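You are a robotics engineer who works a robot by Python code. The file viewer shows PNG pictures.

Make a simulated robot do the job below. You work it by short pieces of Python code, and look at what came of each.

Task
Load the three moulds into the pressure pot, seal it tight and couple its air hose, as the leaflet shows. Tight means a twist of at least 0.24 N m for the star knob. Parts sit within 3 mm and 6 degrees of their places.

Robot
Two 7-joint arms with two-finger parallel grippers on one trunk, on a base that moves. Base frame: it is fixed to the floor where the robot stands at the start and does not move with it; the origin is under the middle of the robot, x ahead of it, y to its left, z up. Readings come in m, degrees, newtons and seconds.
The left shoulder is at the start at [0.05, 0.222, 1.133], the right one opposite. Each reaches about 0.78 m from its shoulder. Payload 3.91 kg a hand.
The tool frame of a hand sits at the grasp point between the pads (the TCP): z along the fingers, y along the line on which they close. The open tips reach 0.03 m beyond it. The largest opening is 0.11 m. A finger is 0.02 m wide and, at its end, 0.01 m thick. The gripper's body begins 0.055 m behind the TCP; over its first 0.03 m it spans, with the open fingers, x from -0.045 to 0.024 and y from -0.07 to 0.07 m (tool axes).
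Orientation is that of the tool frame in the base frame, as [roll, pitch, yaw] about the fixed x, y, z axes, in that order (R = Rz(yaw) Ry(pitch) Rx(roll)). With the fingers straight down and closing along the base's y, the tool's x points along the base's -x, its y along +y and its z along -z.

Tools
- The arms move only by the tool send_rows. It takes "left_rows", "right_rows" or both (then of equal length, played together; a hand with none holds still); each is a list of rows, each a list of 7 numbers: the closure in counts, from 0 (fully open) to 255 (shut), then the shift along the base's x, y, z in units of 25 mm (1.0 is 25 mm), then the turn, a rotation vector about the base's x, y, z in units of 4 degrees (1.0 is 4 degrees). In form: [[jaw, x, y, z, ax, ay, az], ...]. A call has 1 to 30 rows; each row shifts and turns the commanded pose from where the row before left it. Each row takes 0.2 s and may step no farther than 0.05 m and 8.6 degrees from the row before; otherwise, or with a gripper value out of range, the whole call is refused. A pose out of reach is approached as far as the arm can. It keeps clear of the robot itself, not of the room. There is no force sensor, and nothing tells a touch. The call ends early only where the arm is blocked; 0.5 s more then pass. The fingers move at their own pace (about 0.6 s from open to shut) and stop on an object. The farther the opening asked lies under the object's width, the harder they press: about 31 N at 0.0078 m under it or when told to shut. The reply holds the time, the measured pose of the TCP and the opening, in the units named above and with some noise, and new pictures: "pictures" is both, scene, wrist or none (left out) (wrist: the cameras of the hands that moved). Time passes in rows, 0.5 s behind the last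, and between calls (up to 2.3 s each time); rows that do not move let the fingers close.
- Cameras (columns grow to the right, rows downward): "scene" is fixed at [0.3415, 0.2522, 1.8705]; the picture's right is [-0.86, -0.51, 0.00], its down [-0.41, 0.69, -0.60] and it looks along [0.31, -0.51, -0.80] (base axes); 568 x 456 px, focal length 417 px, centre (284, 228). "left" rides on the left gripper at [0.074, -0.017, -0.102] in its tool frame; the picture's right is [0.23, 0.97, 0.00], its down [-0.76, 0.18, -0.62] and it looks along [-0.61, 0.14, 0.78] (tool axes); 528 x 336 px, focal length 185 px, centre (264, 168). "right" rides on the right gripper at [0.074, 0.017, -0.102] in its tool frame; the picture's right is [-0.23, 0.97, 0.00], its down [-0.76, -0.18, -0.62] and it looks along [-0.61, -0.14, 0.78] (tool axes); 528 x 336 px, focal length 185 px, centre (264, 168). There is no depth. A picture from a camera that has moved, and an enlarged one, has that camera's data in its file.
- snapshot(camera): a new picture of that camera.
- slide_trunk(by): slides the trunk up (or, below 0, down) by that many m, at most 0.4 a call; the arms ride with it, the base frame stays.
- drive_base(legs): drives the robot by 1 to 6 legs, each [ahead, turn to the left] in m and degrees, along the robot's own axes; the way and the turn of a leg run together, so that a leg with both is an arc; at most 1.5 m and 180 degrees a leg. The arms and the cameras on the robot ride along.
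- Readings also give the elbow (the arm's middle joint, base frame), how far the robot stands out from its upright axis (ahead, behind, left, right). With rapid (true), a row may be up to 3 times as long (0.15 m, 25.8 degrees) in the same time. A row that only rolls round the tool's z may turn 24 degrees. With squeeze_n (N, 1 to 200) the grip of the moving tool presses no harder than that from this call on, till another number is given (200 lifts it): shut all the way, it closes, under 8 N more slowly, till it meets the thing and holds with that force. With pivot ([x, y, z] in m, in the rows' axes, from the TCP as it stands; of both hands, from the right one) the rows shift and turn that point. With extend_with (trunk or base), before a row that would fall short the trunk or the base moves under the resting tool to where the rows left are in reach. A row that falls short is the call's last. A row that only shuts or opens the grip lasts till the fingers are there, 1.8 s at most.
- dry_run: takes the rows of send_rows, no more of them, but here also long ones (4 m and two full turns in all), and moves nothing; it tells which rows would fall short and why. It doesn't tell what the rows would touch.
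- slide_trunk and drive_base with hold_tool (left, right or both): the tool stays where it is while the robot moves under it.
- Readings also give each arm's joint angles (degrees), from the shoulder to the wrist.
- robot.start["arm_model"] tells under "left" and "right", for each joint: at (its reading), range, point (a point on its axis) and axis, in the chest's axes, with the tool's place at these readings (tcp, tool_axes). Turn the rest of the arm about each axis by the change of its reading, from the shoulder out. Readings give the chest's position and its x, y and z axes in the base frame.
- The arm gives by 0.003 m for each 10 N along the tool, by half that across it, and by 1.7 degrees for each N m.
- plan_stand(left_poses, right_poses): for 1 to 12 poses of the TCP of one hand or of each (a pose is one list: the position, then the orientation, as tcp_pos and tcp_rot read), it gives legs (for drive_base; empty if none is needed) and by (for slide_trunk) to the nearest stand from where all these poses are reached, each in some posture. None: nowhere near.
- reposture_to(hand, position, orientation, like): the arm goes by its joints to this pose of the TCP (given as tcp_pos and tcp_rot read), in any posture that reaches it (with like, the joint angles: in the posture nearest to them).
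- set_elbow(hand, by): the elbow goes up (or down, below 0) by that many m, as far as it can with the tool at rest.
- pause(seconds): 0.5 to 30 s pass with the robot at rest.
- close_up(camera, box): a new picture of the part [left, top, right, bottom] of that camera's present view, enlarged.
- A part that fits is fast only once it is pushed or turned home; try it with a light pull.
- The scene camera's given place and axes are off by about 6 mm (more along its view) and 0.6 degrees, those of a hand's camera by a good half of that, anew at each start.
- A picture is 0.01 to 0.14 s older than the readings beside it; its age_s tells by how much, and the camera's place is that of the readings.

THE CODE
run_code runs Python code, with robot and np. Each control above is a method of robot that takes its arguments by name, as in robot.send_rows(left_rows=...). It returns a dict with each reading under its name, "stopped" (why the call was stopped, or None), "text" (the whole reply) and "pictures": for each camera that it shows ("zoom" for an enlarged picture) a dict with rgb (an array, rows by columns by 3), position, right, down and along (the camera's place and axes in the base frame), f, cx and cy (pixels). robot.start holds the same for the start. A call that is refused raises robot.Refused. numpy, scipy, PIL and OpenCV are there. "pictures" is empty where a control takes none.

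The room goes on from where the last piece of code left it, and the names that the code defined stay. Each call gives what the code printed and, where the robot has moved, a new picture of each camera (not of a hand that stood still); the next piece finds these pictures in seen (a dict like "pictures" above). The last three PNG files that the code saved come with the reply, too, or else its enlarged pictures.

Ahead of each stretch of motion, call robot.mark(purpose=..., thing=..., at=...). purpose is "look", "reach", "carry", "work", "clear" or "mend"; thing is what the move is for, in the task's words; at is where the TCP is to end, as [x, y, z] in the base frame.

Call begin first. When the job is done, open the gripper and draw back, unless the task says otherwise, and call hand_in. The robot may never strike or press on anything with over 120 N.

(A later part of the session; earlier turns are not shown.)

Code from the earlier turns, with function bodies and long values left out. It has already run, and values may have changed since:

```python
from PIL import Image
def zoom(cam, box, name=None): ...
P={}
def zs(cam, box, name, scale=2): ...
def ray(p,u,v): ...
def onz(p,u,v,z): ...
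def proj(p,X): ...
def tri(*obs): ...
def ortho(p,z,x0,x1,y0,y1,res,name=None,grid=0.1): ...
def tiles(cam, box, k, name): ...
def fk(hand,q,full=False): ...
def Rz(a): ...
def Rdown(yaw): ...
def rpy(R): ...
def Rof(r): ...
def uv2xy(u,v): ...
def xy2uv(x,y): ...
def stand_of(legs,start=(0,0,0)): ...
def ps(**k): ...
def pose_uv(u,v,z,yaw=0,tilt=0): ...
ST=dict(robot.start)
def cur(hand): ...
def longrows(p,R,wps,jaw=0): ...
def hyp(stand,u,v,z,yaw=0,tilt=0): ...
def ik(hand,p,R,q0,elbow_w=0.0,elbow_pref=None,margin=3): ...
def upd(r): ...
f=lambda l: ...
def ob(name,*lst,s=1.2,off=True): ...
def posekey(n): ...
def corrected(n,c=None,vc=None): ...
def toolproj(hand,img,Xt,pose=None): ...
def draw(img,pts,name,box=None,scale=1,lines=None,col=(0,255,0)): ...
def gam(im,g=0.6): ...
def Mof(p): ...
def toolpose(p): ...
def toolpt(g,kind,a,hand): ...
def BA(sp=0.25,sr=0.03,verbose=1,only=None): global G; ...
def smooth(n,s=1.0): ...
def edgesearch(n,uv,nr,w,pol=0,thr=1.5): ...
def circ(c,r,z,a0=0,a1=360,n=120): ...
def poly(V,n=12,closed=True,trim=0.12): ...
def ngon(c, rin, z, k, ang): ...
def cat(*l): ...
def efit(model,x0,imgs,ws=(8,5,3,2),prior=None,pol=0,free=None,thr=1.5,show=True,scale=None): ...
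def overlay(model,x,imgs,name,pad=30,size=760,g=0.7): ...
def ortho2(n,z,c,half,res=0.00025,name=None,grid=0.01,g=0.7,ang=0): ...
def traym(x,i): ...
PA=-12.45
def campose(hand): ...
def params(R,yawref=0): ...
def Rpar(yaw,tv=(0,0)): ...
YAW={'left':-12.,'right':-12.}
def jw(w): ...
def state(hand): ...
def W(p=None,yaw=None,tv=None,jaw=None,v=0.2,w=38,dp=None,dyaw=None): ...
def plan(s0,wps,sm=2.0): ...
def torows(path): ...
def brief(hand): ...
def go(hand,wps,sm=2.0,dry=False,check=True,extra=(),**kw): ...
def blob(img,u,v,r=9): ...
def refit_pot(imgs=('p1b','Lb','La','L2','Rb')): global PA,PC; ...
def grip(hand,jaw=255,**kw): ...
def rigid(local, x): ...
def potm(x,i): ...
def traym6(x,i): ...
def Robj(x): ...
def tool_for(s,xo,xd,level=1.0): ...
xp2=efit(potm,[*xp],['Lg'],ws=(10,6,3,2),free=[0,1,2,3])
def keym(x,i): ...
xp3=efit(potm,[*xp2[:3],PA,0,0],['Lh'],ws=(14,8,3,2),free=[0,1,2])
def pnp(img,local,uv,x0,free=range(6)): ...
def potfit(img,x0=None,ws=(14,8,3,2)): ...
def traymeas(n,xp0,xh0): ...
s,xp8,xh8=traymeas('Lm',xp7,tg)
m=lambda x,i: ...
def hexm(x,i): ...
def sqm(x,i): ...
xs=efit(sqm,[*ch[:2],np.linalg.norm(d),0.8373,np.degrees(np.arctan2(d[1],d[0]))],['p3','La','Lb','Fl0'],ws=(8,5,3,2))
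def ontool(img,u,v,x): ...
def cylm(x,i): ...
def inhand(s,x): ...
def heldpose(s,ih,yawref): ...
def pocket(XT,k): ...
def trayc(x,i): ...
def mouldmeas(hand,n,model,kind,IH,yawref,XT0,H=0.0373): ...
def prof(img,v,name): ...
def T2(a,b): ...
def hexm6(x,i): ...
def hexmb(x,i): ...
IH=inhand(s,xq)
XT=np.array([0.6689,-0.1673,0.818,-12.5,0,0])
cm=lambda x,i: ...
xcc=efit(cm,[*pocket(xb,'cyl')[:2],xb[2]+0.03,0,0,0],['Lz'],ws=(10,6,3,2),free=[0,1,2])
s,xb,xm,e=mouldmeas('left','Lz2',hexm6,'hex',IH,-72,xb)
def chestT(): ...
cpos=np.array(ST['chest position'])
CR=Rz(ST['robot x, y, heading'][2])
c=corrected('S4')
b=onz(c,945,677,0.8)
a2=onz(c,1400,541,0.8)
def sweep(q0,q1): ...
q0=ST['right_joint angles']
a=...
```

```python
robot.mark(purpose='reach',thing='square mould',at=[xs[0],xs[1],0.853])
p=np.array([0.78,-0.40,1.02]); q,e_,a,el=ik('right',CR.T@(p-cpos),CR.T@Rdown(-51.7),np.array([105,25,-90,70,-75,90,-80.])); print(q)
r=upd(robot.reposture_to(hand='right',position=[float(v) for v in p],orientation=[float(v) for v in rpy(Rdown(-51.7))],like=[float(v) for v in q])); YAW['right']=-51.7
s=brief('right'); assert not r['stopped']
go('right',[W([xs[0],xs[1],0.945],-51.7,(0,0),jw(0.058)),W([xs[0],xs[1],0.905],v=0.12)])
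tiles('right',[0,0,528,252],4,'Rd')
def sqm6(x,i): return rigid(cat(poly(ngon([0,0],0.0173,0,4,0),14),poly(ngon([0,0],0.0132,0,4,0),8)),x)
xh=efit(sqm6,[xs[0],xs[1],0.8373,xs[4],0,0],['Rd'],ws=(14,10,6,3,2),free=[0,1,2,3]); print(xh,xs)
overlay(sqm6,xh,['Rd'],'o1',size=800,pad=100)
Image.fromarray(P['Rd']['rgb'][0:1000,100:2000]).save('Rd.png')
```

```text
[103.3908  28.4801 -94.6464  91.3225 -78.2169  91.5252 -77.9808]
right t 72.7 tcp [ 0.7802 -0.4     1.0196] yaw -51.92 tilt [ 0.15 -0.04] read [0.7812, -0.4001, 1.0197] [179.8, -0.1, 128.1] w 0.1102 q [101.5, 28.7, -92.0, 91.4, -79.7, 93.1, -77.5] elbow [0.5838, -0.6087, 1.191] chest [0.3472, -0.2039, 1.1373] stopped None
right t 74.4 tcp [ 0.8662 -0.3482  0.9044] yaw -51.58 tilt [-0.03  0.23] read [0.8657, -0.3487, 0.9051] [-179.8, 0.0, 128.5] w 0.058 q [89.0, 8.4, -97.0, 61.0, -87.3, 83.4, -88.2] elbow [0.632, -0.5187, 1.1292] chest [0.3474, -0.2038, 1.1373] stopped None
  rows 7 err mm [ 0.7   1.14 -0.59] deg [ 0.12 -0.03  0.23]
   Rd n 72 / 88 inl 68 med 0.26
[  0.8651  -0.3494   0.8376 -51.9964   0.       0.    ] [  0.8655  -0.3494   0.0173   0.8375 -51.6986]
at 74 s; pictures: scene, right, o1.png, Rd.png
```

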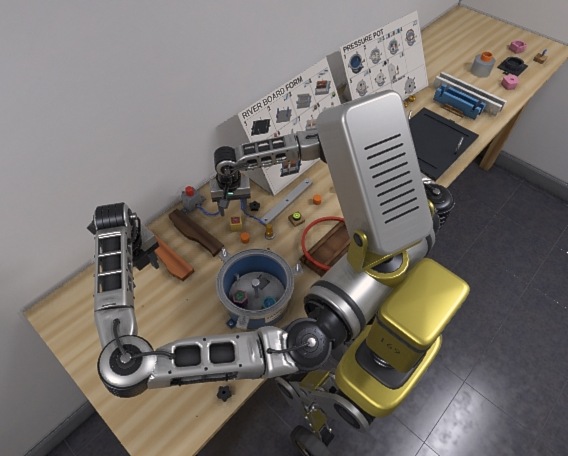

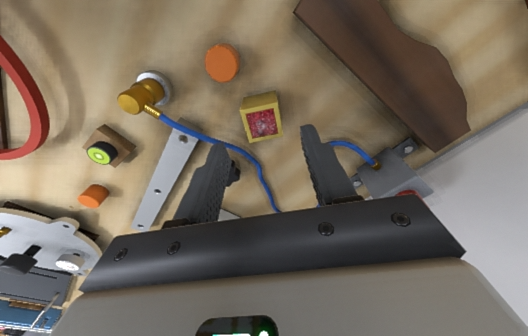

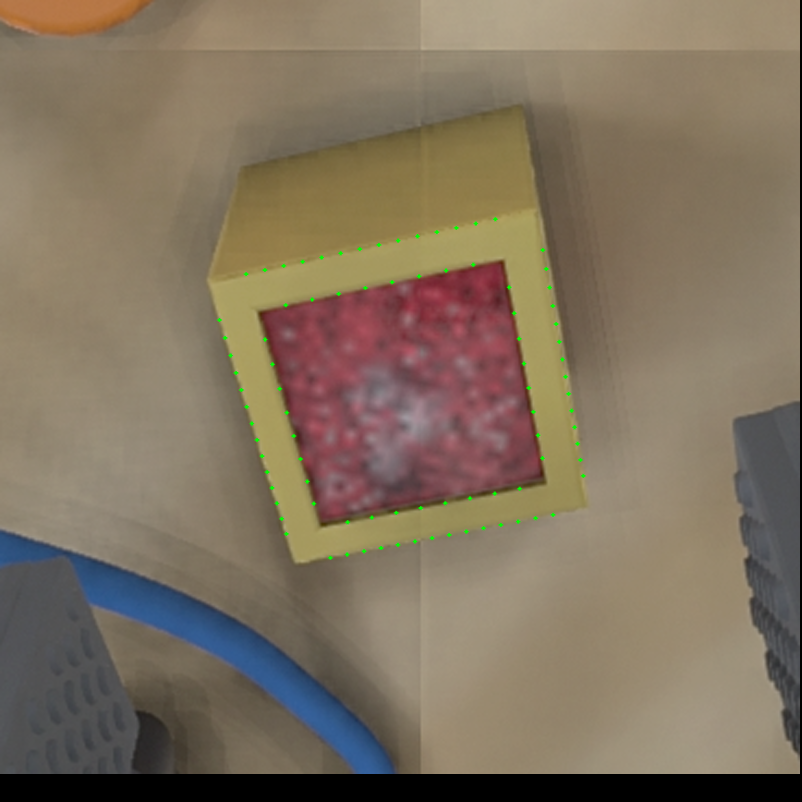

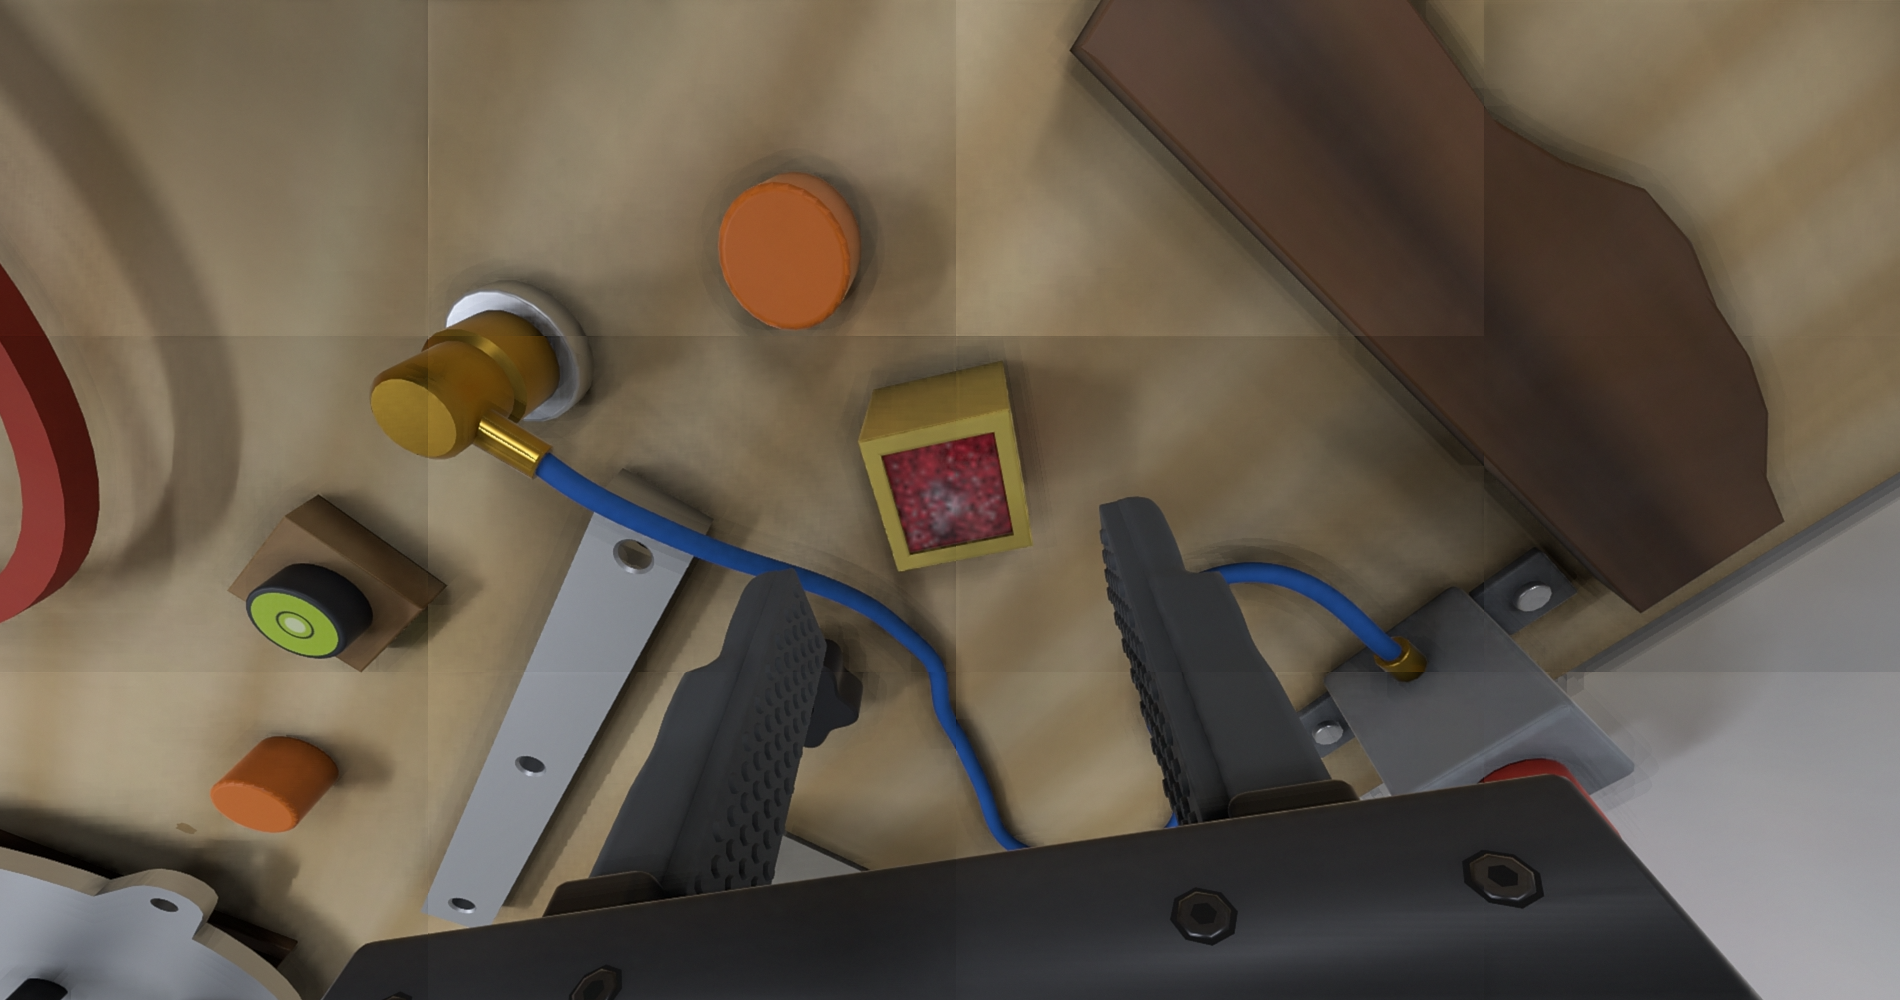

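```python
go('right',[W([xh[0],xh[1],0.89],-51.9,(0,0),jw(0.05),v=0.08),W([xh[0],xh[1],0.853],v=0.08)])
tiles('right',[132,0,396,252],4,'Re')
x=efit(sqm6,xh,['Re'],ws=(14,10,6,3,2),free=[0,1,2,3]); print(x)
s=state('right'); assert np.linalg.norm(x[:2]-s[:2])<0.003
s=grip('right')
tiles('right',[132,0,396,252],4,'Rf')
SV=ngon([0,0],0.0173,-0.0373,4,0)
def sqmb(x,i): return rigid(cat(poly(ngon([0,0],0.0173,0,4,0),14),poly(ngon([0,0],0.0132,0,4,0),8),poly([SV[1],SV[2]],24,False)),x)
xq=efit(sqmb,x,['Rf'],ws=(8,5,3,2),free=[0,1,2,3]); print(xq)
IH=inhand(s,xq); print(IH[0])
overlay(sqmb,xq,['Rf'],'o1',size=800,pad=100)
```

```text
right t 75.8 tcp [ 0.865  -0.3501  0.8532] yaw -51.84 tilt [-0.24 -0.01] read [0.8636, -0.3504, 0.8535] [-179.9, 0.1, 128.2] w 0.0502 q [84.0, 7.8, -99.2, 59.2, -90.2, 78.5, -88.5] elbow [0.6368, -0.5166, 1.1013] chest [0.3474, -0.2039, 1.1373] stopped None
  rows 6 err mm [-0.06 -0.64  0.19] deg [ 0.06 -0.24 -0.01]
   Re n 72 / 88 inl 71 med 0.34
[  0.8653  -0.3494   0.8374 -51.8571   0.       0.    ]
right t 76.8 tcp [ 0.8651 -0.3499  0.8531] yaw -51.84 tilt [-0.26 -0.01] read [0.8635, -0.3502, 0.8534] [-179.9, 0.1, 128.2] w 0.0338 q [84.0, 7.8, -99.2, 59.2, -90.2, 78.5, -88.5] elbow [0.6368, -0.5166, 1.1013] chest [0.3474, -0.2038, 1.1373] stopped None
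   Rf n 87 / 112 inl 79 med 0.36
[  0.8648  -0.3501   0.8372 -51.8891   0.       0.    ]
[ 0.0001 -0.0003  0.0159]
at 77 s; pictures: scene, right, o1.png
```

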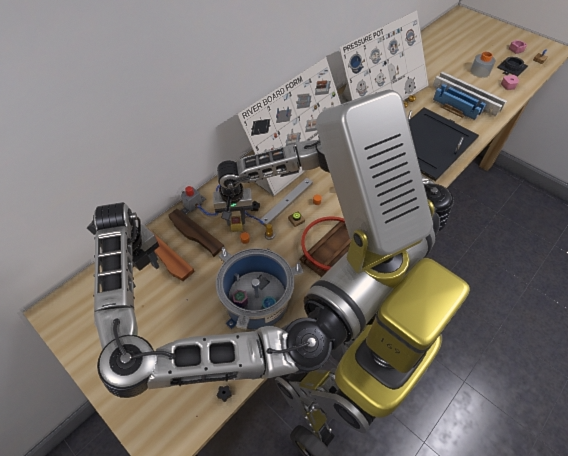

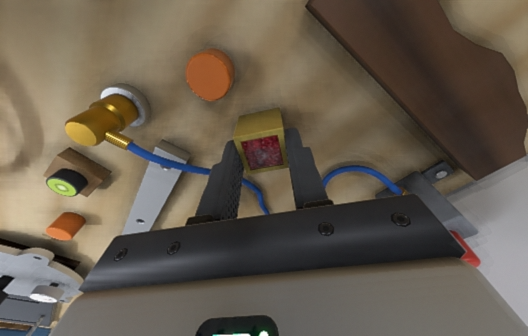

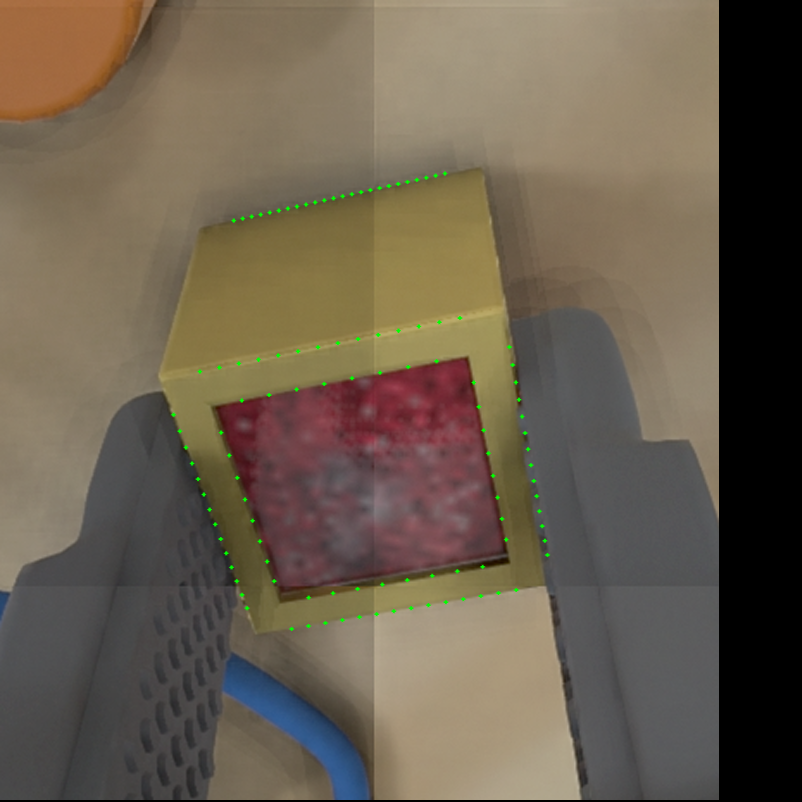

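```python
pk=pocket(XT,'sq'); tp,yaw,tv=tool_for(s,xq,[*(pk+[0,0,0.010+0.0373]),XT[3]-90,0,0]); print(tp,yaw,tv)
robot.mark(purpose='carry',thing='square mould',at=list(tp-[0,0,0.017]))
go('right',[W([s[0],s[1],0.90],v=0.12),W([s[0]-0.045,s[1]+0.02,0.997],-65,v=0.18),W([tp[0],tp[1],0.997],yaw,tv,v=0.18),W([tp[0],tp[1],0.96],v=0.12),W(tp,v=0.08)])
s,xb,xm,e=mouldmeas('right','Rg',sqmb,'sq',IH,-102,XT)
```

```text
[ 0.6836 -0.2131  0.8812] -102.44751683955661 [-0.1736  0.1932]
right t 81.1 tcp [ 0.6827 -0.2132  0.8806] yaw -102.74 tilt [-0.14  0.04] read [0.6838, -0.2129, 0.8823] [180.0, 0.2, 77.5] w 0.0338 q [93.3, 2.5, -104.7, 101.0, -89.4, 75.3, 8.2] elbow [0.6439, -0.4888, 1.1464] chest [0.349, -0.2054, 1.1334] stopped None
  rows 19 err mm [-0.95 -0.04 -0.63] deg [-0.29  0.04 -0.16]
   Rg n 76 / 231 inl 61 med 0.53
   Rg n 92 / 112 inl 78 med 0.22
tray [  0.6679  -0.1675   0.8165 -13.0803] pocket [ 0.6819 -0.2134  0.8165] 
mould [   0.6823   -0.213     0.8648 -103.2139    0.0351   -0.1585] slip [-0.1  0.1  0.2 -0.4] 
bottom-pocket mm [ 0.53  0.45 11.08]
at 81 s; pictures: scene, right, o1.png
```

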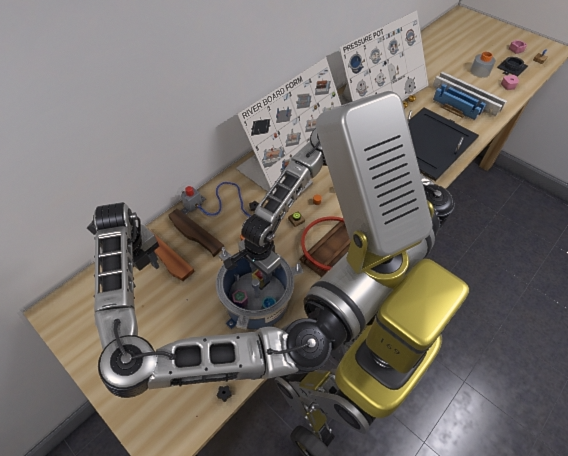

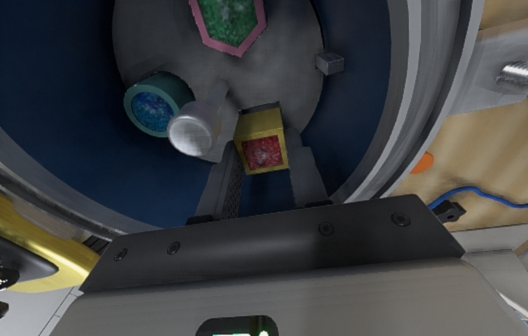

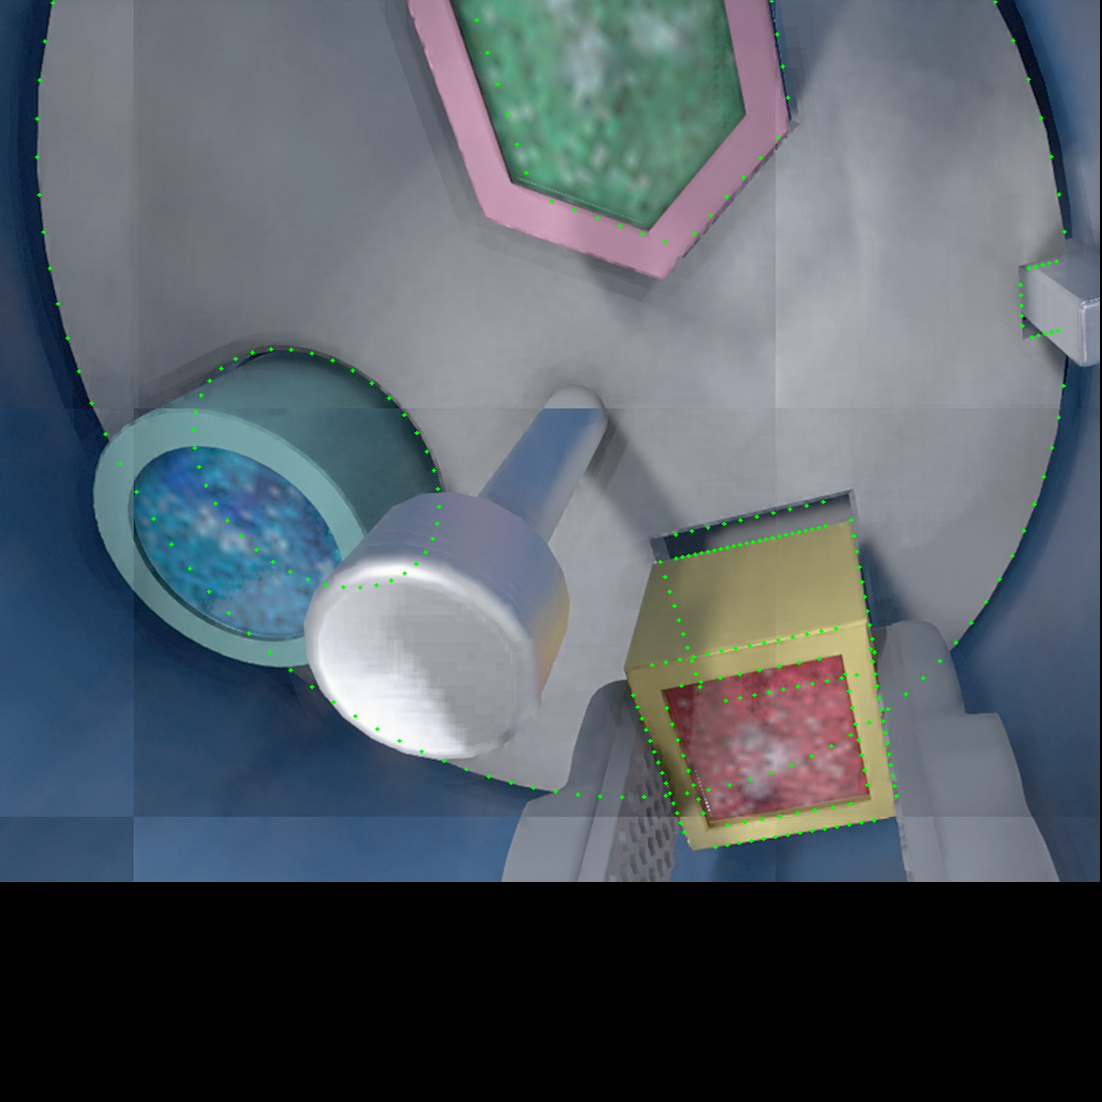

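```python
go('right',[W(dp=[-0.0004,-0.0003,-0.003],dyaw=0.4,v=0.015),W(dp=[0,0,-(e[2]-0.003-0.002)],v=0.02)],sm=1.5)
s,xb,xm,e=mouldmeas('right','Rh',sqmb,'sq',IH,-102,xb)
if np.abs((Rz(-PA)@e)[:2]).max()<0.0008:
    go('right',[W(dp=[-0.5*e[0],-0.5*e[1],-0.001],v=0.01),W(dp=[0,0,-(e[2]+0.006)],v=0.015)],sm=1.5)
    s,xb,xm,e=mouldmeas('right','Ri',sqm6,'sq',IH,-102,xb)
```

```text
right t 82.3 tcp [ 0.6834 -0.2141  0.8727] yaw -102.20 tilt [-0.19  0.03] read [0.6827, -0.2143, 0.8727] [-180.0, 0.4, 78.1] w 0.0338 q [92.5, 2.4, -105.6, 100.8, -90.4, 74.6, 7.9] elbow [0.6404, -0.4881, 1.1402] chest [0.349, -0.2054, 1.1334] stopped None
  rows 5 err mm [ 1.15 -0.61  1.15] deg [ 0.14 -0.06 -0.  ]
   Rh n 67 / 231 inl 53 med 0.51
   Rh n 88 / 112 inl 76 med 0.21
tray [  0.6693  -0.1676   0.817  -13.4238] pocket [ 0.683  -0.2136  0.817 ] 
mould [   0.6831   -0.2139    0.857  -102.4957   -0.0204   -0.1609] slip [-0.   0.2  0.3 -0.2] 
bottom-pocket mm [ 0.22 -0.27  2.66]
right t 83.4 tcp [ 0.6824 -0.2148  0.8635] yaw -101.99 tilt [-0.17  0.09] read [0.6825, -0.2139, 0.8644] [-180.0, 0.3, 78.1] w 0.0338 q [91.5, 2.2, -106.5, 100.3, -91.4, 73.8, 7.9] elbow [0.645, -0.4902, 1.1372] chest [0.3489, -0.2055, 1.1335] stopped None
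  rows 5 err mm [-0.93 -0.82  0.46] deg [0.21 0.02 0.05]
   Ri n 57 / 231 inl 40 med 0.47
   Ri n 63 / 88 inl 48 med 0.28
tray [  0.6685  -0.1681   0.8174 -13.1407] pocket [ 0.6824 -0.2141  0.8174] 
mould [   0.6821   -0.2146    0.8477 -102.1684    0.0027   -0.1053] slip [-0.1  0.1  0.2 -0.1] 
bottom-pocket mm [-0.32 -0.52 -6.96]
at 83 s; pictures: scene, right, o1.png
```

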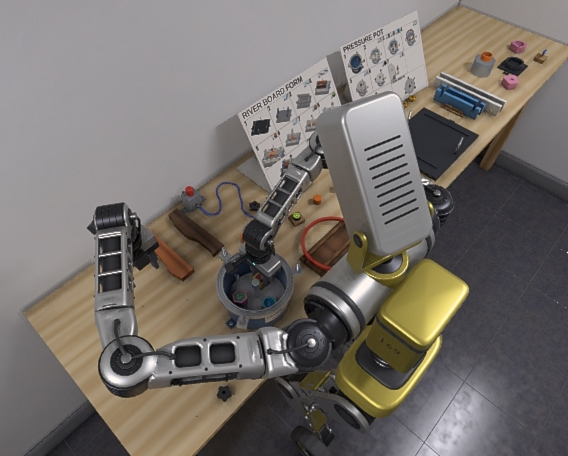

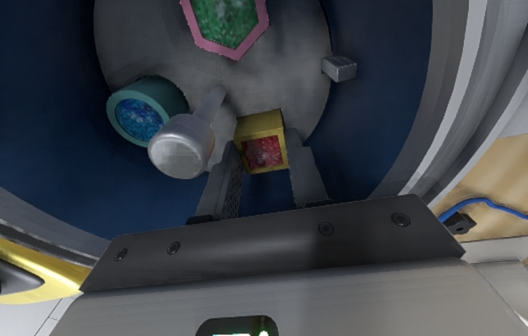

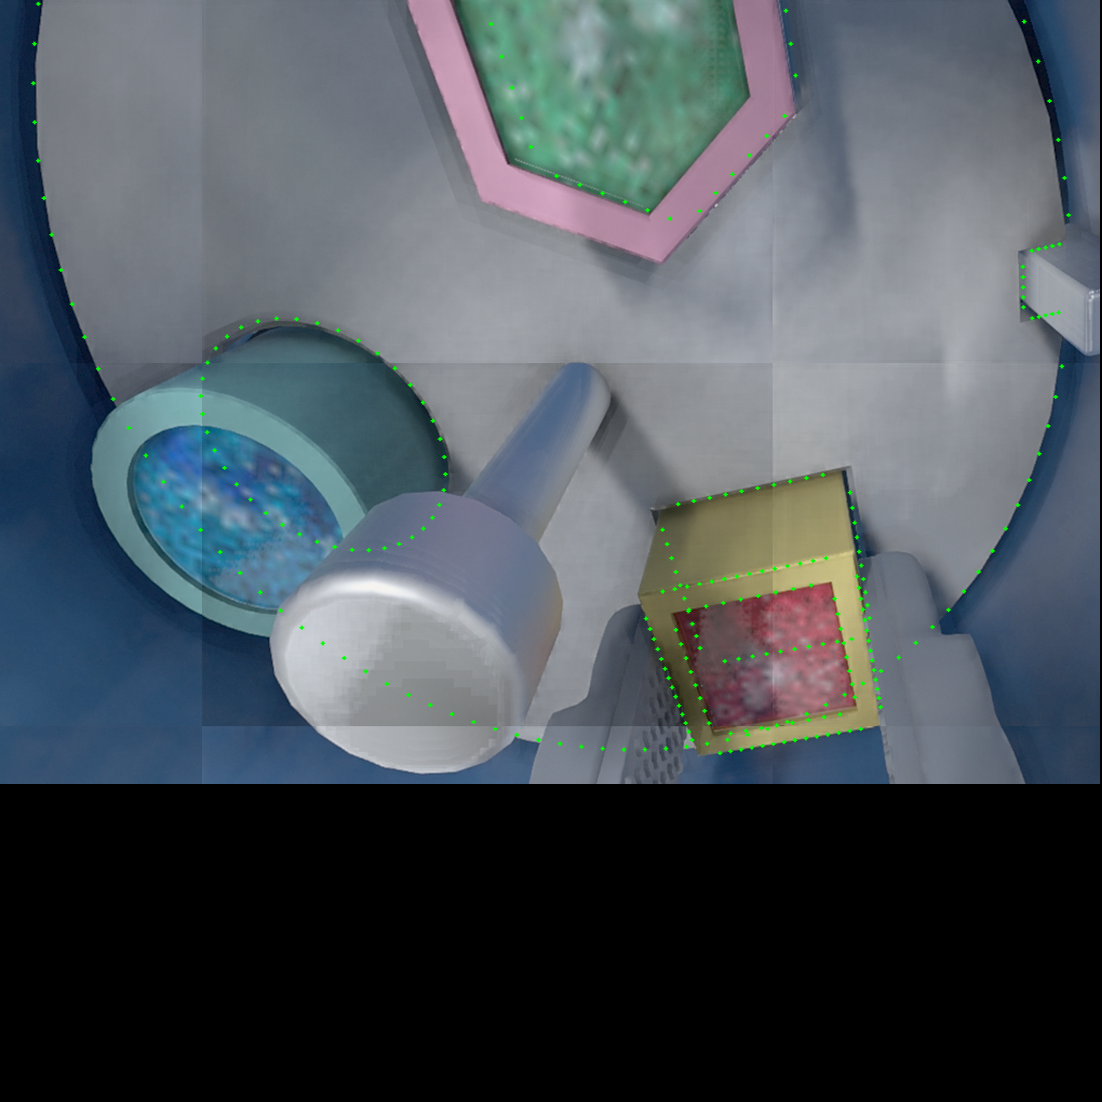

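```python
def gm(x,i): return cat(circ(x[:2],x[2],x[4],n=120),circ(x[:2],x[3],x[4],n=120))
c=corrected('p5'); a=np.array([onz(c,u,v,0.83) for u,v in [(172,440),(935,465),(540,136)]]); print(a)
g0=onz(c,553,445,0.83); print(g0)
mi=lambda x,i: circ(x[:2],x[2],x[3],n=120)
def sec(img,c,ang,r0,r1,z0,z1):
    pass
def vis(c,cam,r,z,near,half=70,n=50):
    d=corrected(cam)['position'][:2]-np.array(c[:2]); a=np.degrees(np.arctan2(d[1],d[0]))+(0 if near else 180)
    return circ(c,r,z,a-half,a+half,n)
# silhouette arcs: far outer top, near inner top, far inner bottom, near outer bottom
C0=g0[:2].copy()
def gsil(x,i):
    def arc(r,z,near):
        d=corrected(i)['position'][:2]-C0; a=np.degrees(np.arctan2(d[1],d[0]))+(0 if near else 180); return circ(x[:2],r,z,a-65,a+65,40)
    return cat(arc(x[2],x[4],False),arc(x[3],x[4],True),arc(x[3],x[5],False),arc(x[2],x[5],True))
xg=efit(gsil,[*g0[:2],0.099,0.089,0.83,0.822],['p5','R1','La'],ws=(16,12,8,5,3,2)); print(xg)
overlay(gsil,xg,['p5','R1','La','Rb'],'o1',size=700)
```

```text
[[ 0.649  -0.3875  0.83  ]
 [ 0.4768 -0.4808  0.83  ]
 [ 0.6119 -0.5246  0.83  ]]
[ 0.5639 -0.4362  0.83  ]
   p5 n 118 / 160 inl 113 med 0.27
   R1 n 130 / 160 inl 124 med 0.17
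   La n 126 / 160 inl 123 med 0.44
[ 0.5658 -0.4399  0.0984  0.0893  0.8275  0.8186]
at 83 s; pictures: o1.png
```

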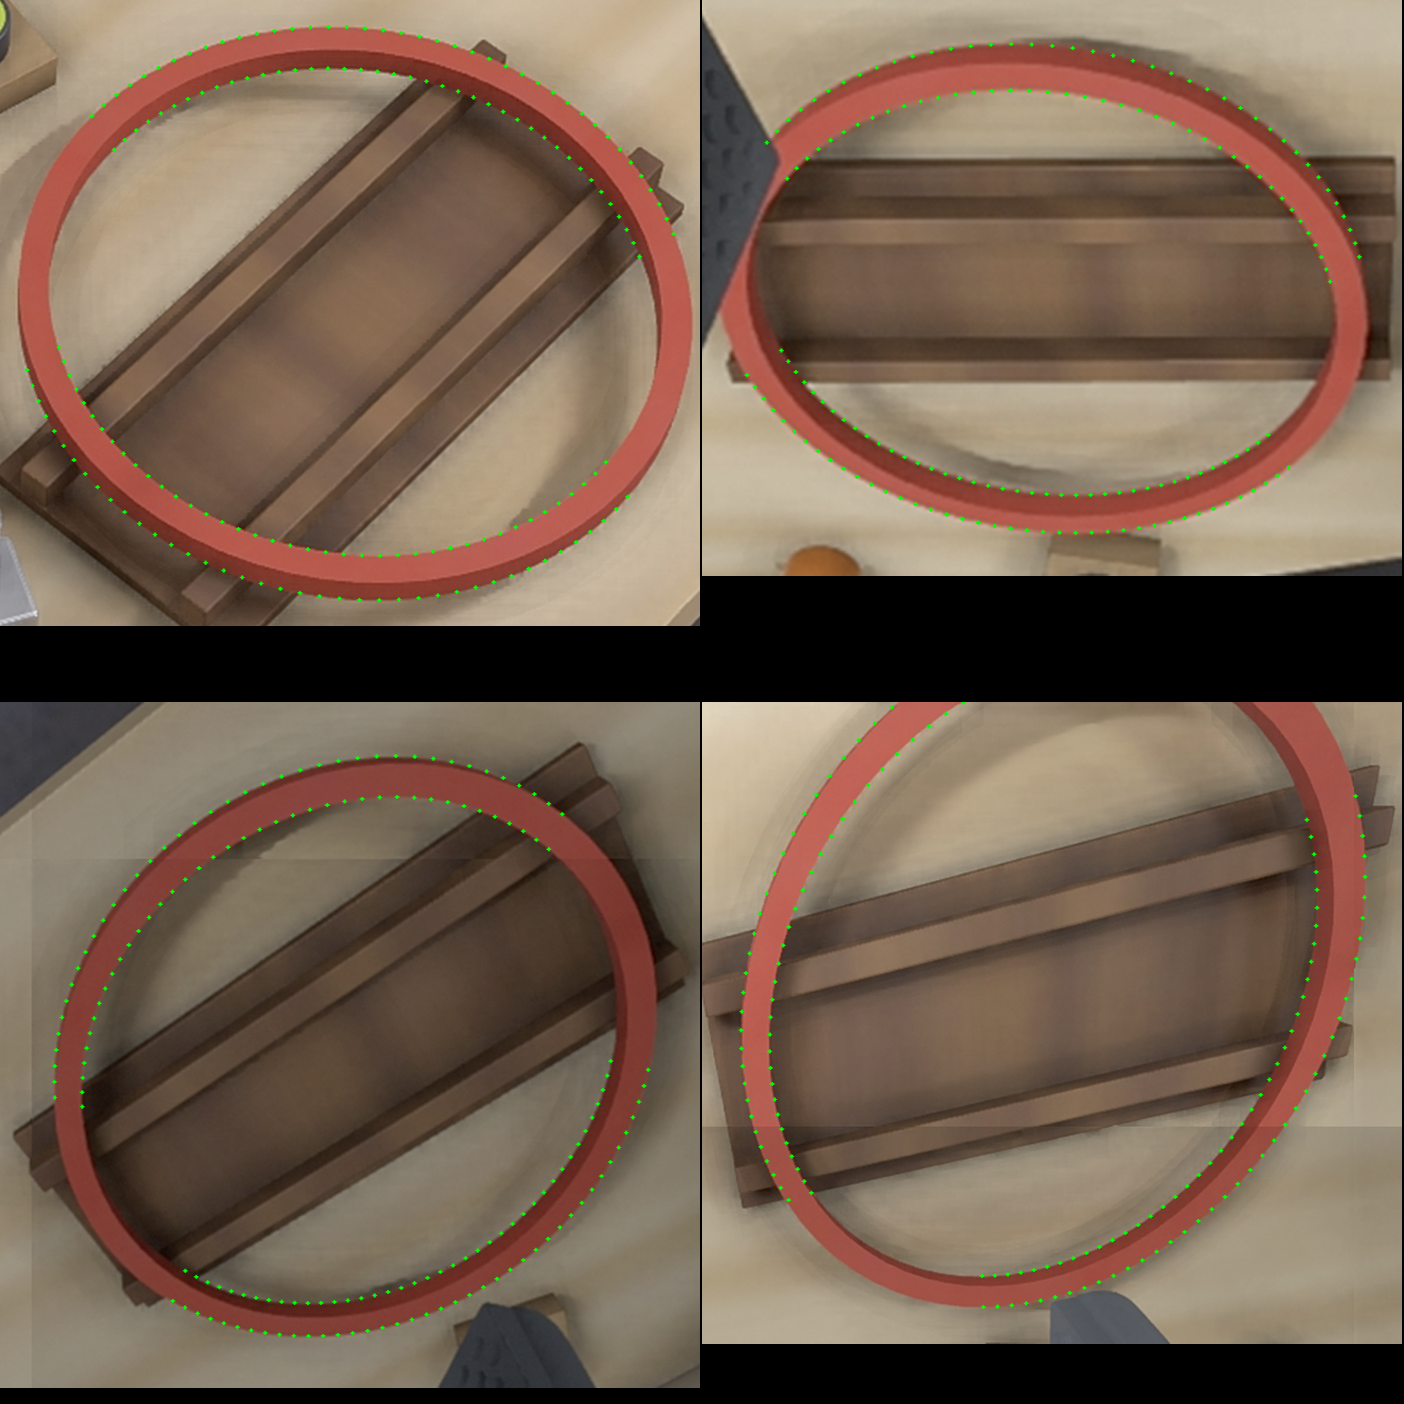

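```python
def rimview(img,xp,ang):
    c0=np.array([*xp[:2],0])+Rz(ang)@[0.094,0,0]
    im=ortho2(img,xp[2],c0,0.016,res=0.00005,ang=ang,grid=0.002,g=0.8)
    cp=corrected(img)['position']; d=Rz(-ang)@(cp-[c0[0],c0[1],xp[2]]); print(img,ang,'cam rel',d,'slope',d[0]/d[2])
    return im
Image.fromarray(np.vstack([np.hstack([rimview('Lg',xp2,0),rimview('Lg',xp2,175)]),np.hstack([rimview('Lm',xp8,-80),rimview('Lh',xp3,10)])])).save('o1.png')
```

```text
Lg 0 cam rel [-0.0569 -0.0704  0.1475] slope -0.38543137811438655
Lg 175 cam rel [-0.1371  0.0668  0.1475] slope -0.9293686829151449
Lm -80 cam rel [0.0196 0.0215 0.0795] slope 0.24582579245543093
Lh 10 cam rel [-0.0725 -0.0723  0.1063] slope -0.6825528950810034
at 83 s; pictures: o1.png
```

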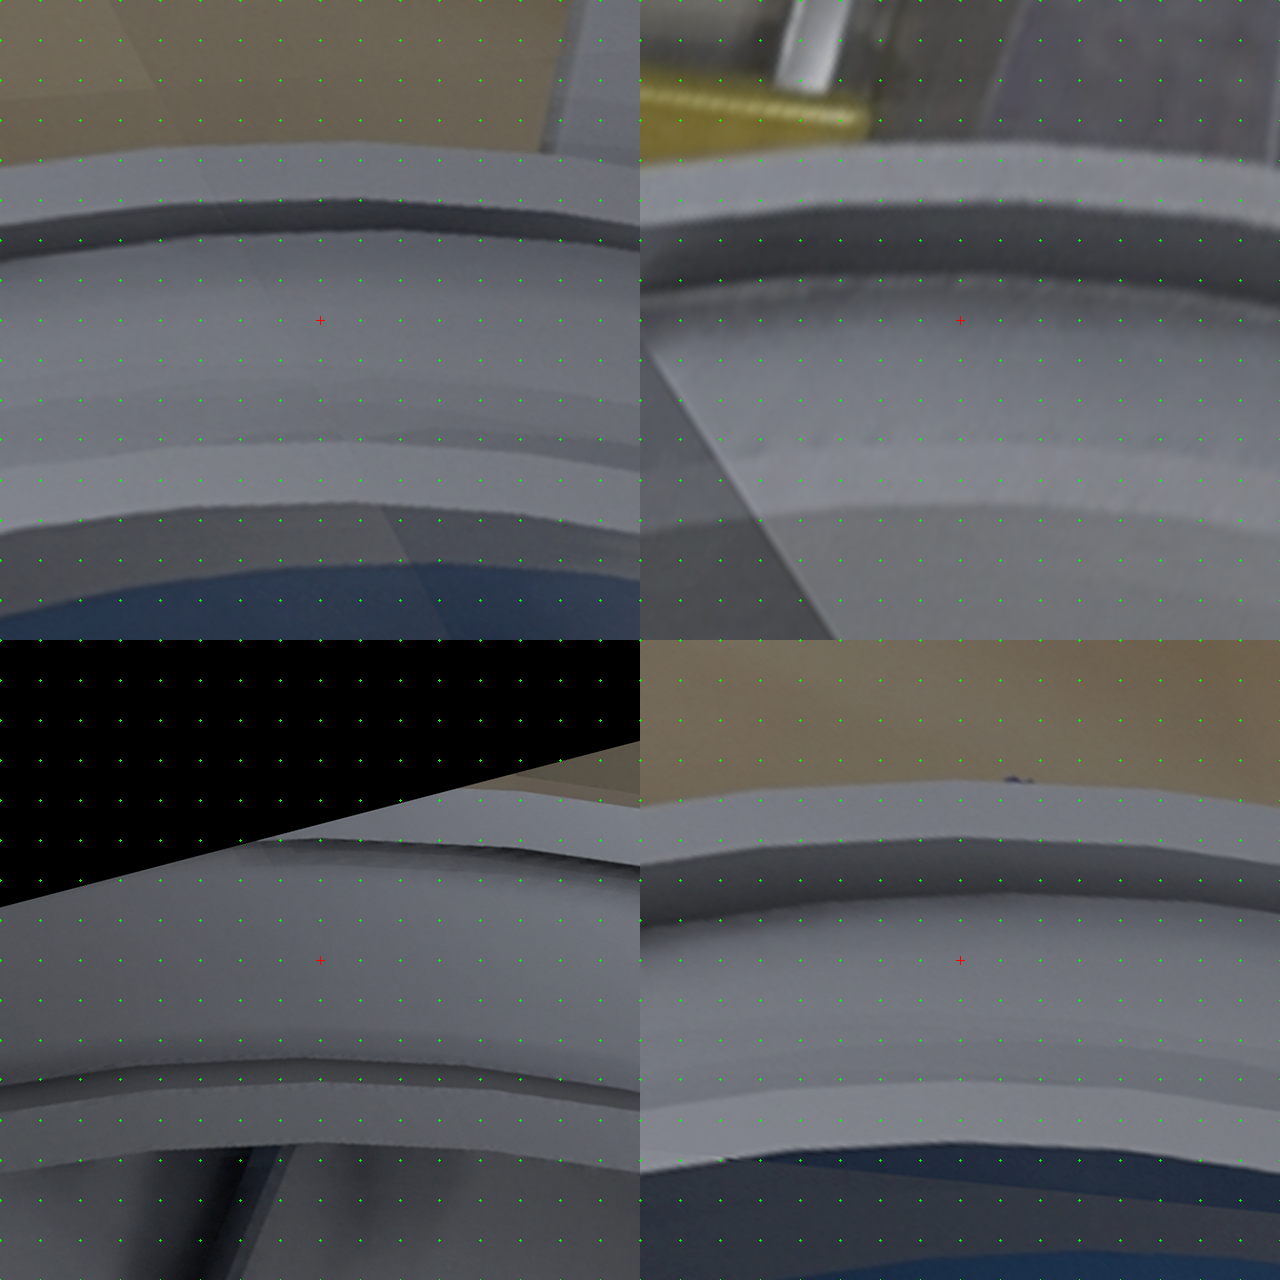

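```python
robot.mark(purpose='clear',thing='square mould',at=[s[0],s[1],0.99])
s=grip('right',jw(0.041))
gp=np.array([*xg[:2],0])+Rz(-12.5)@[0.0939,0,0]
robot.mark(purpose='reach',thing='gasket',at=[gp[0],gp[1],0.849])
go('right',[W(dp=[0,0,0.04],v=0.08),W([s[0],s[1]-0.002,0.99],v=0.15),W([gp[0]+0.003,gp[1]+0.04,0.98],-102.5,(0,0),jw(0.028)),W([gp[0],gp[1],0.94],v=0.15),W([gp[0],gp[1],0.885],v=0.12)])
tiles('right',[0,0,528,336],4,'Rj'); zs('scene',[208,235,312,335],'tmp')
def ring6(x,i,RO=0.0984,RI=0.0893,H=0.009):
    d=corrected(i)['position'][:2]-C0; a=np.degrees(np.arctan2(d[1],d[0]))
    X,T=cat(circ([0,0],RO,0,n=150),circ([0,0],RI,0,n=150))
    return rigid((X,T),[x[0],x[1],x[2],0,x[4],x[5]])
xr=efit(ring6,[*xg[:2],xg[4],0,0,0],['Rj'],ws=(8,5,3,2),free=[0,1,2]); print(xr)
overlay(ring6,xr,['Rj'],'o1',size=1300,pad=40)
```

```text
right t 84.0 tcp [ 0.6826 -0.2144  0.8626] yaw -102.17 tilt [-0.16  0.06] read [0.6824, -0.2139, 0.8618] [-179.9, 0.3, 78.1] w 0.0411 q [91.4, 2.2, -106.6, 100.2, -91.5, 73.7, 7.8] elbow [0.6455, -0.4874, 1.1367] chest [0.3489, -0.2054, 1.1334] stopped None
right t 87.8 tcp [ 0.658  -0.4604  0.8851] yaw -102.12 tilt [0.05 0.1 ] read [0.6578, -0.46, 0.8844] [-179.8, -0.1, 78.1] w 0.0284 q [92.4, 51.9, -105.5, 122.9, -96.1, 77.9, -18.7] elbow [0.4945, -0.6892, 1.1391] chest [0.3487, -0.2044, 1.135] stopped None
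  rows 17 err mm [ 0.54 -0.19  0.09] deg [0.38 0.05 0.1 ]
   Rj n 206 / 300 inl 164 med 0.34
[ 0.5651 -0.4409  0.8283  0.      0.      0.    ]
at 88 s; pictures: scene, right, tmp.png, o1.png
```

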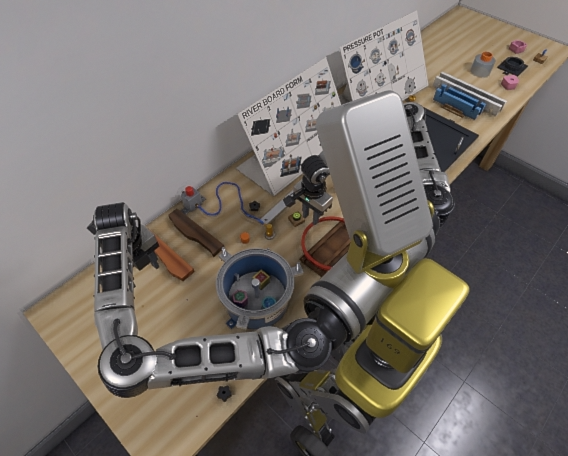

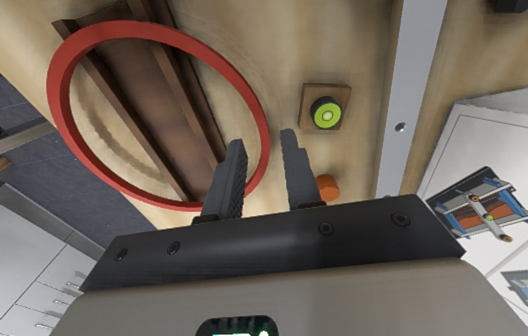

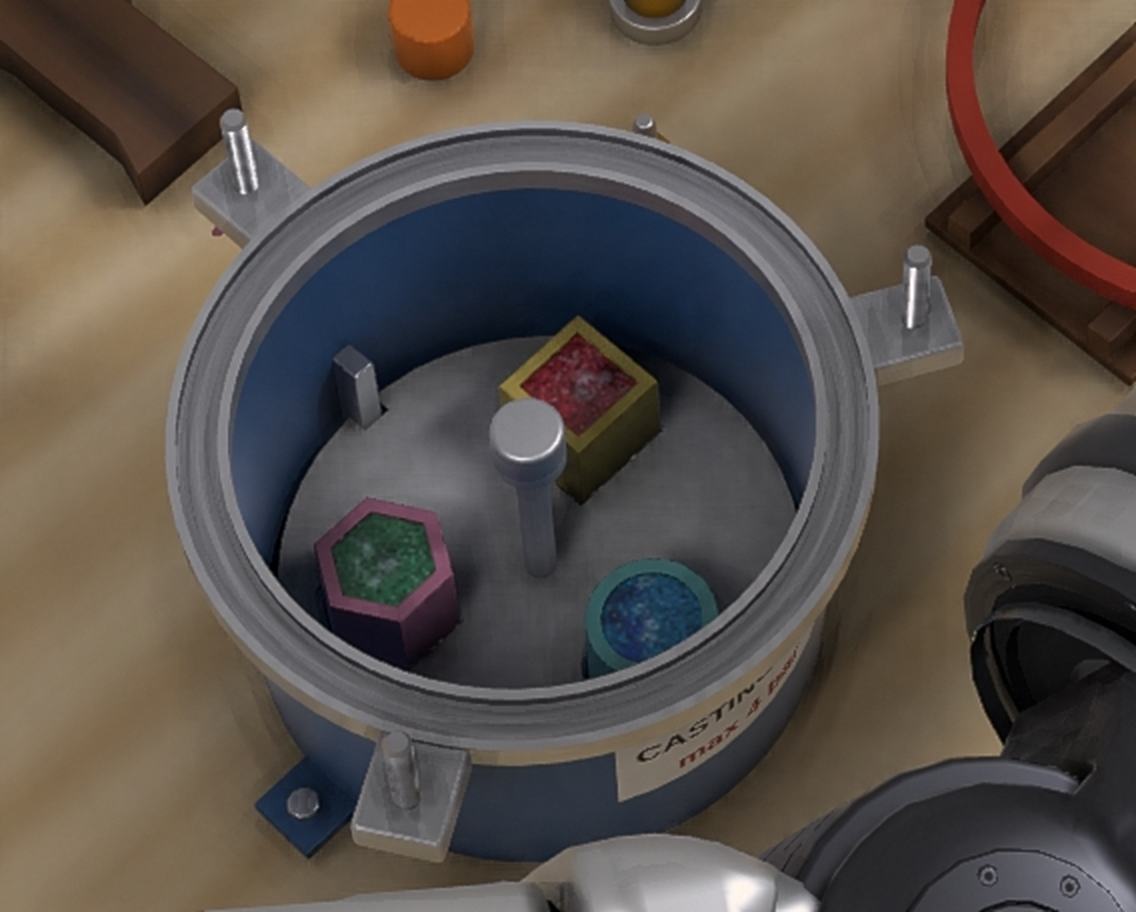

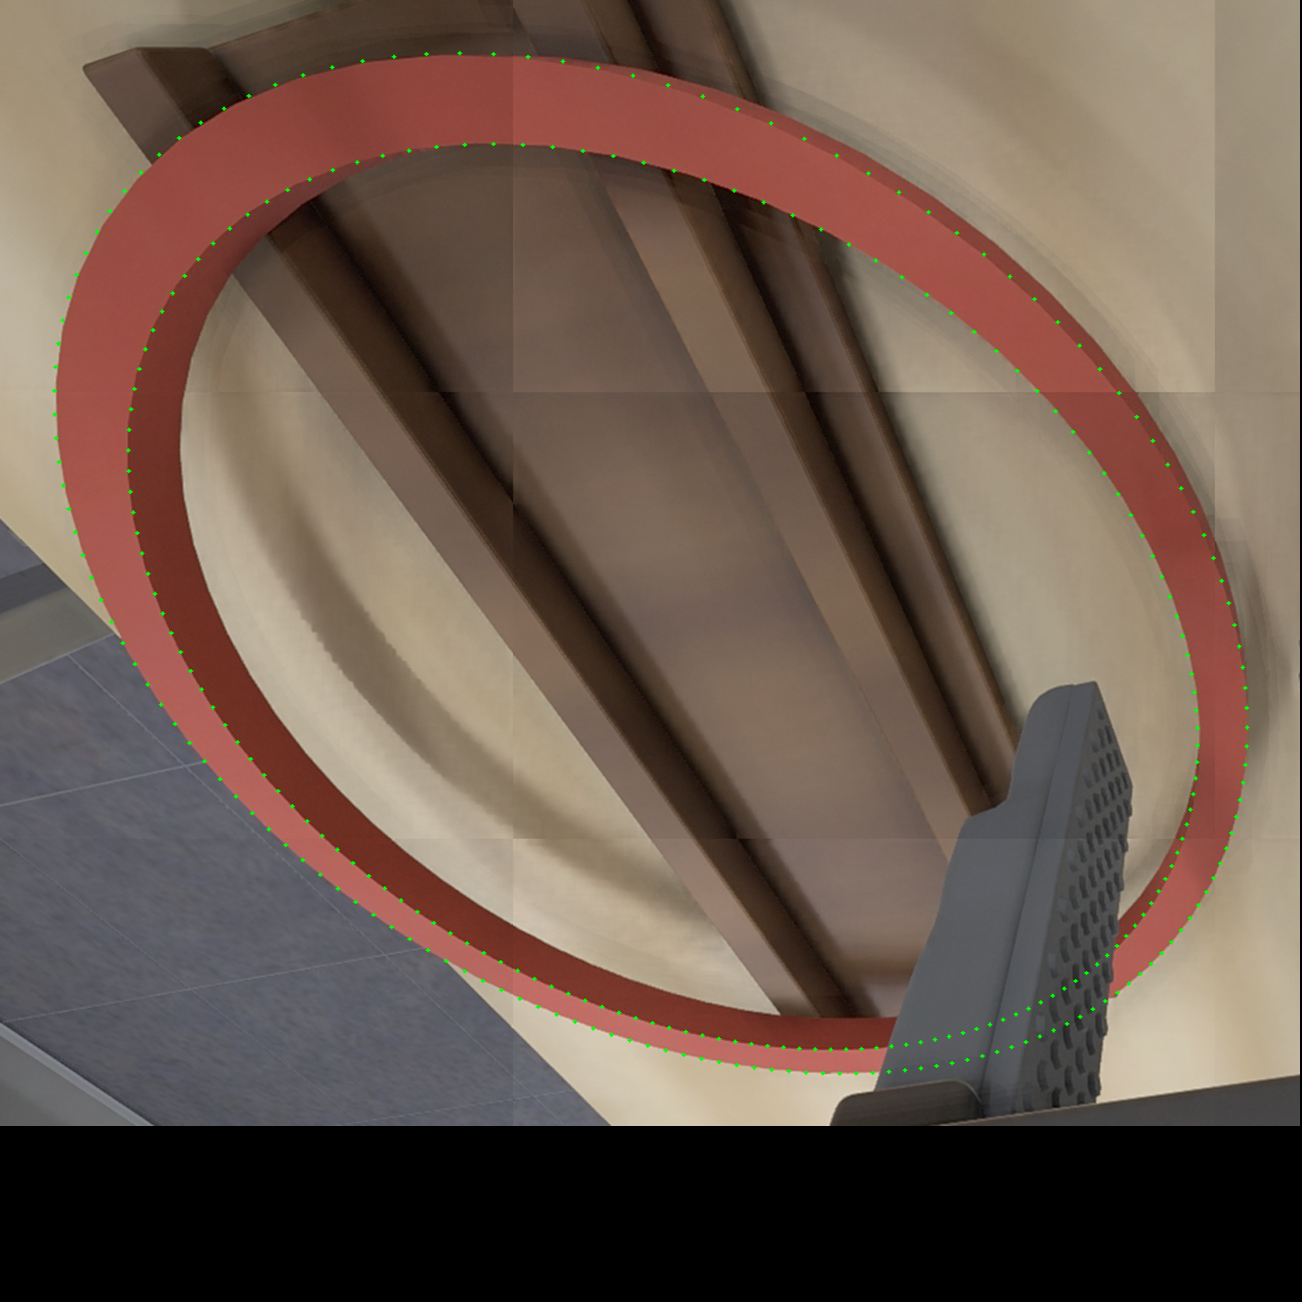

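```python
P['Smoulds']=P['tmp']
XTs=efit(traym6,XT,['Smoulds'],ws=(6,3,2),thr=0.8,free=[0,1,2,3],show=False); print(XTs)
for k,mm,y in (('cyl',cm,0),('hex',hexm6,-12.5),('sq',sqm6,-12.5)):
    x=efit(mm,[*pocket(XTs,k)[:2],XTs[2]+0.030,y,0,0],['Smoulds'],ws=(6,3,2),free=[0,1] if k=='cyl' else [0,1,3],show=False); print(k,((x[:3]-pocket(XTs,k))*1000).round(1),x[3].round(1))
gp=np.array([*xr[:2],0])+Rz(-12.3)@[0.0938,0,0]
go('right',[W([gp[0],gp[1],0.875],-102.3,(0,0),jw(0.022),v=0.06),W([gp[0],gp[1],0.8494],v=0.05)])
tiles('right',[0,0,396,252],4,'Rk'); s=state('right')
x=efit(ring6,xr,['Rk'],ws=(12,8,5,3,2),free=[0,1,2]); loc=Rpar(s[3],s[4:6]).T@(x[:3]-s[:3]); print(x,loc)
assert abs(loc[1]+0.0938)<0.002 and abs(loc[2]-0.0213)<0.0013
s=grip('right')
robot.mark(purpose='carry',thing='gasket',at=[0.71,-0.25,0.94])
go('right',[W(dp=[0,0,0.04],v=0.06)])
tiles('right',[0,0,396,252],4,'Rl'); s=state('right')
xr2=efit(ring6,x+[0,0,0.04,0,0,0],['Rl'],ws=(30,20,12,8,5,3,2),free=[0,1,2,4,5]); print(xr2,Rpar(s[3],s[4:6]).T@(xr2[:3]-s[:3]))
overlay(ring6,xr2,['Rl'],'o1',size=1300,pad=60)
```

```text
[  0.6666  -0.1643   0.8256 -12.4505   0.       0.    ]
cyl [-0.  -0.5 30. ] 0.0
hex [ 0.3 -1.5 30. ] -12.2
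sq [ 0.1 -0.4 30. ] -12.0
right t 89.3 tcp [ 0.6548 -0.4607  0.8492] yaw -102.70 tilt [-0.35 -0.11] read [0.6565, -0.4596, 0.8505] [179.8, 0.4, 77.5] w 0.0214 q [89.5, 50.7, -109.2, 121.7, -101.1, 74.0, -17.1] elbow [0.5017, -0.6896, 1.1251] chest [0.3478, -0.2044, 1.1328] stopped None
  rows 6 err mm [-1.99  0.23 -0.24] deg [-0.4  -0.35 -0.11]
   Rk n 163 / 300 inl 135 med 0.32
[ 0.5635 -0.4407  0.827   0.      0.      0.    ] [-0.0004 -0.0936  0.0219]
right t 89.9 tcp [ 0.6562 -0.4599  0.8497] yaw -102.62 tilt [-0.16 -0.55] read [0.6564, -0.4595, 0.8503] [179.4, 0.1, 77.4] w 0.009 q [89.4, 51.0, -109.2, 122.0, -101.6, 73.6, -16.9] elbow [0.4998, -0.6921, 1.1229] chest [0.3479, -0.2043, 1.1327] stopped None
right t 91.4 tcp [ 0.6566 -0.4597  0.8893] yaw -102.58 tilt [ 0.07 -0.11] read [0.6561, -0.4602, 0.8904] [179.9, 0.0, 77.3] w 0.009 q [93.7, 52.3, -105.6, 123.7, -95.4, 78.2, -18.0] elbow [0.4928, -0.6916, 1.142] chest [0.3479, -0.2044, 1.1327] stopped None
  rows 6 err mm [ 0.46  0.2  -0.34] deg [0.04 0.24 0.44]
   Rl n 138 / 300 inl 117 med 0.37
[ 0.5642 -0.4395  0.8672  0.      0.1555  0.7106] [-0.0005 -0.0946  0.022 ]
at 91 s; pictures: scene, right, o1.png
```

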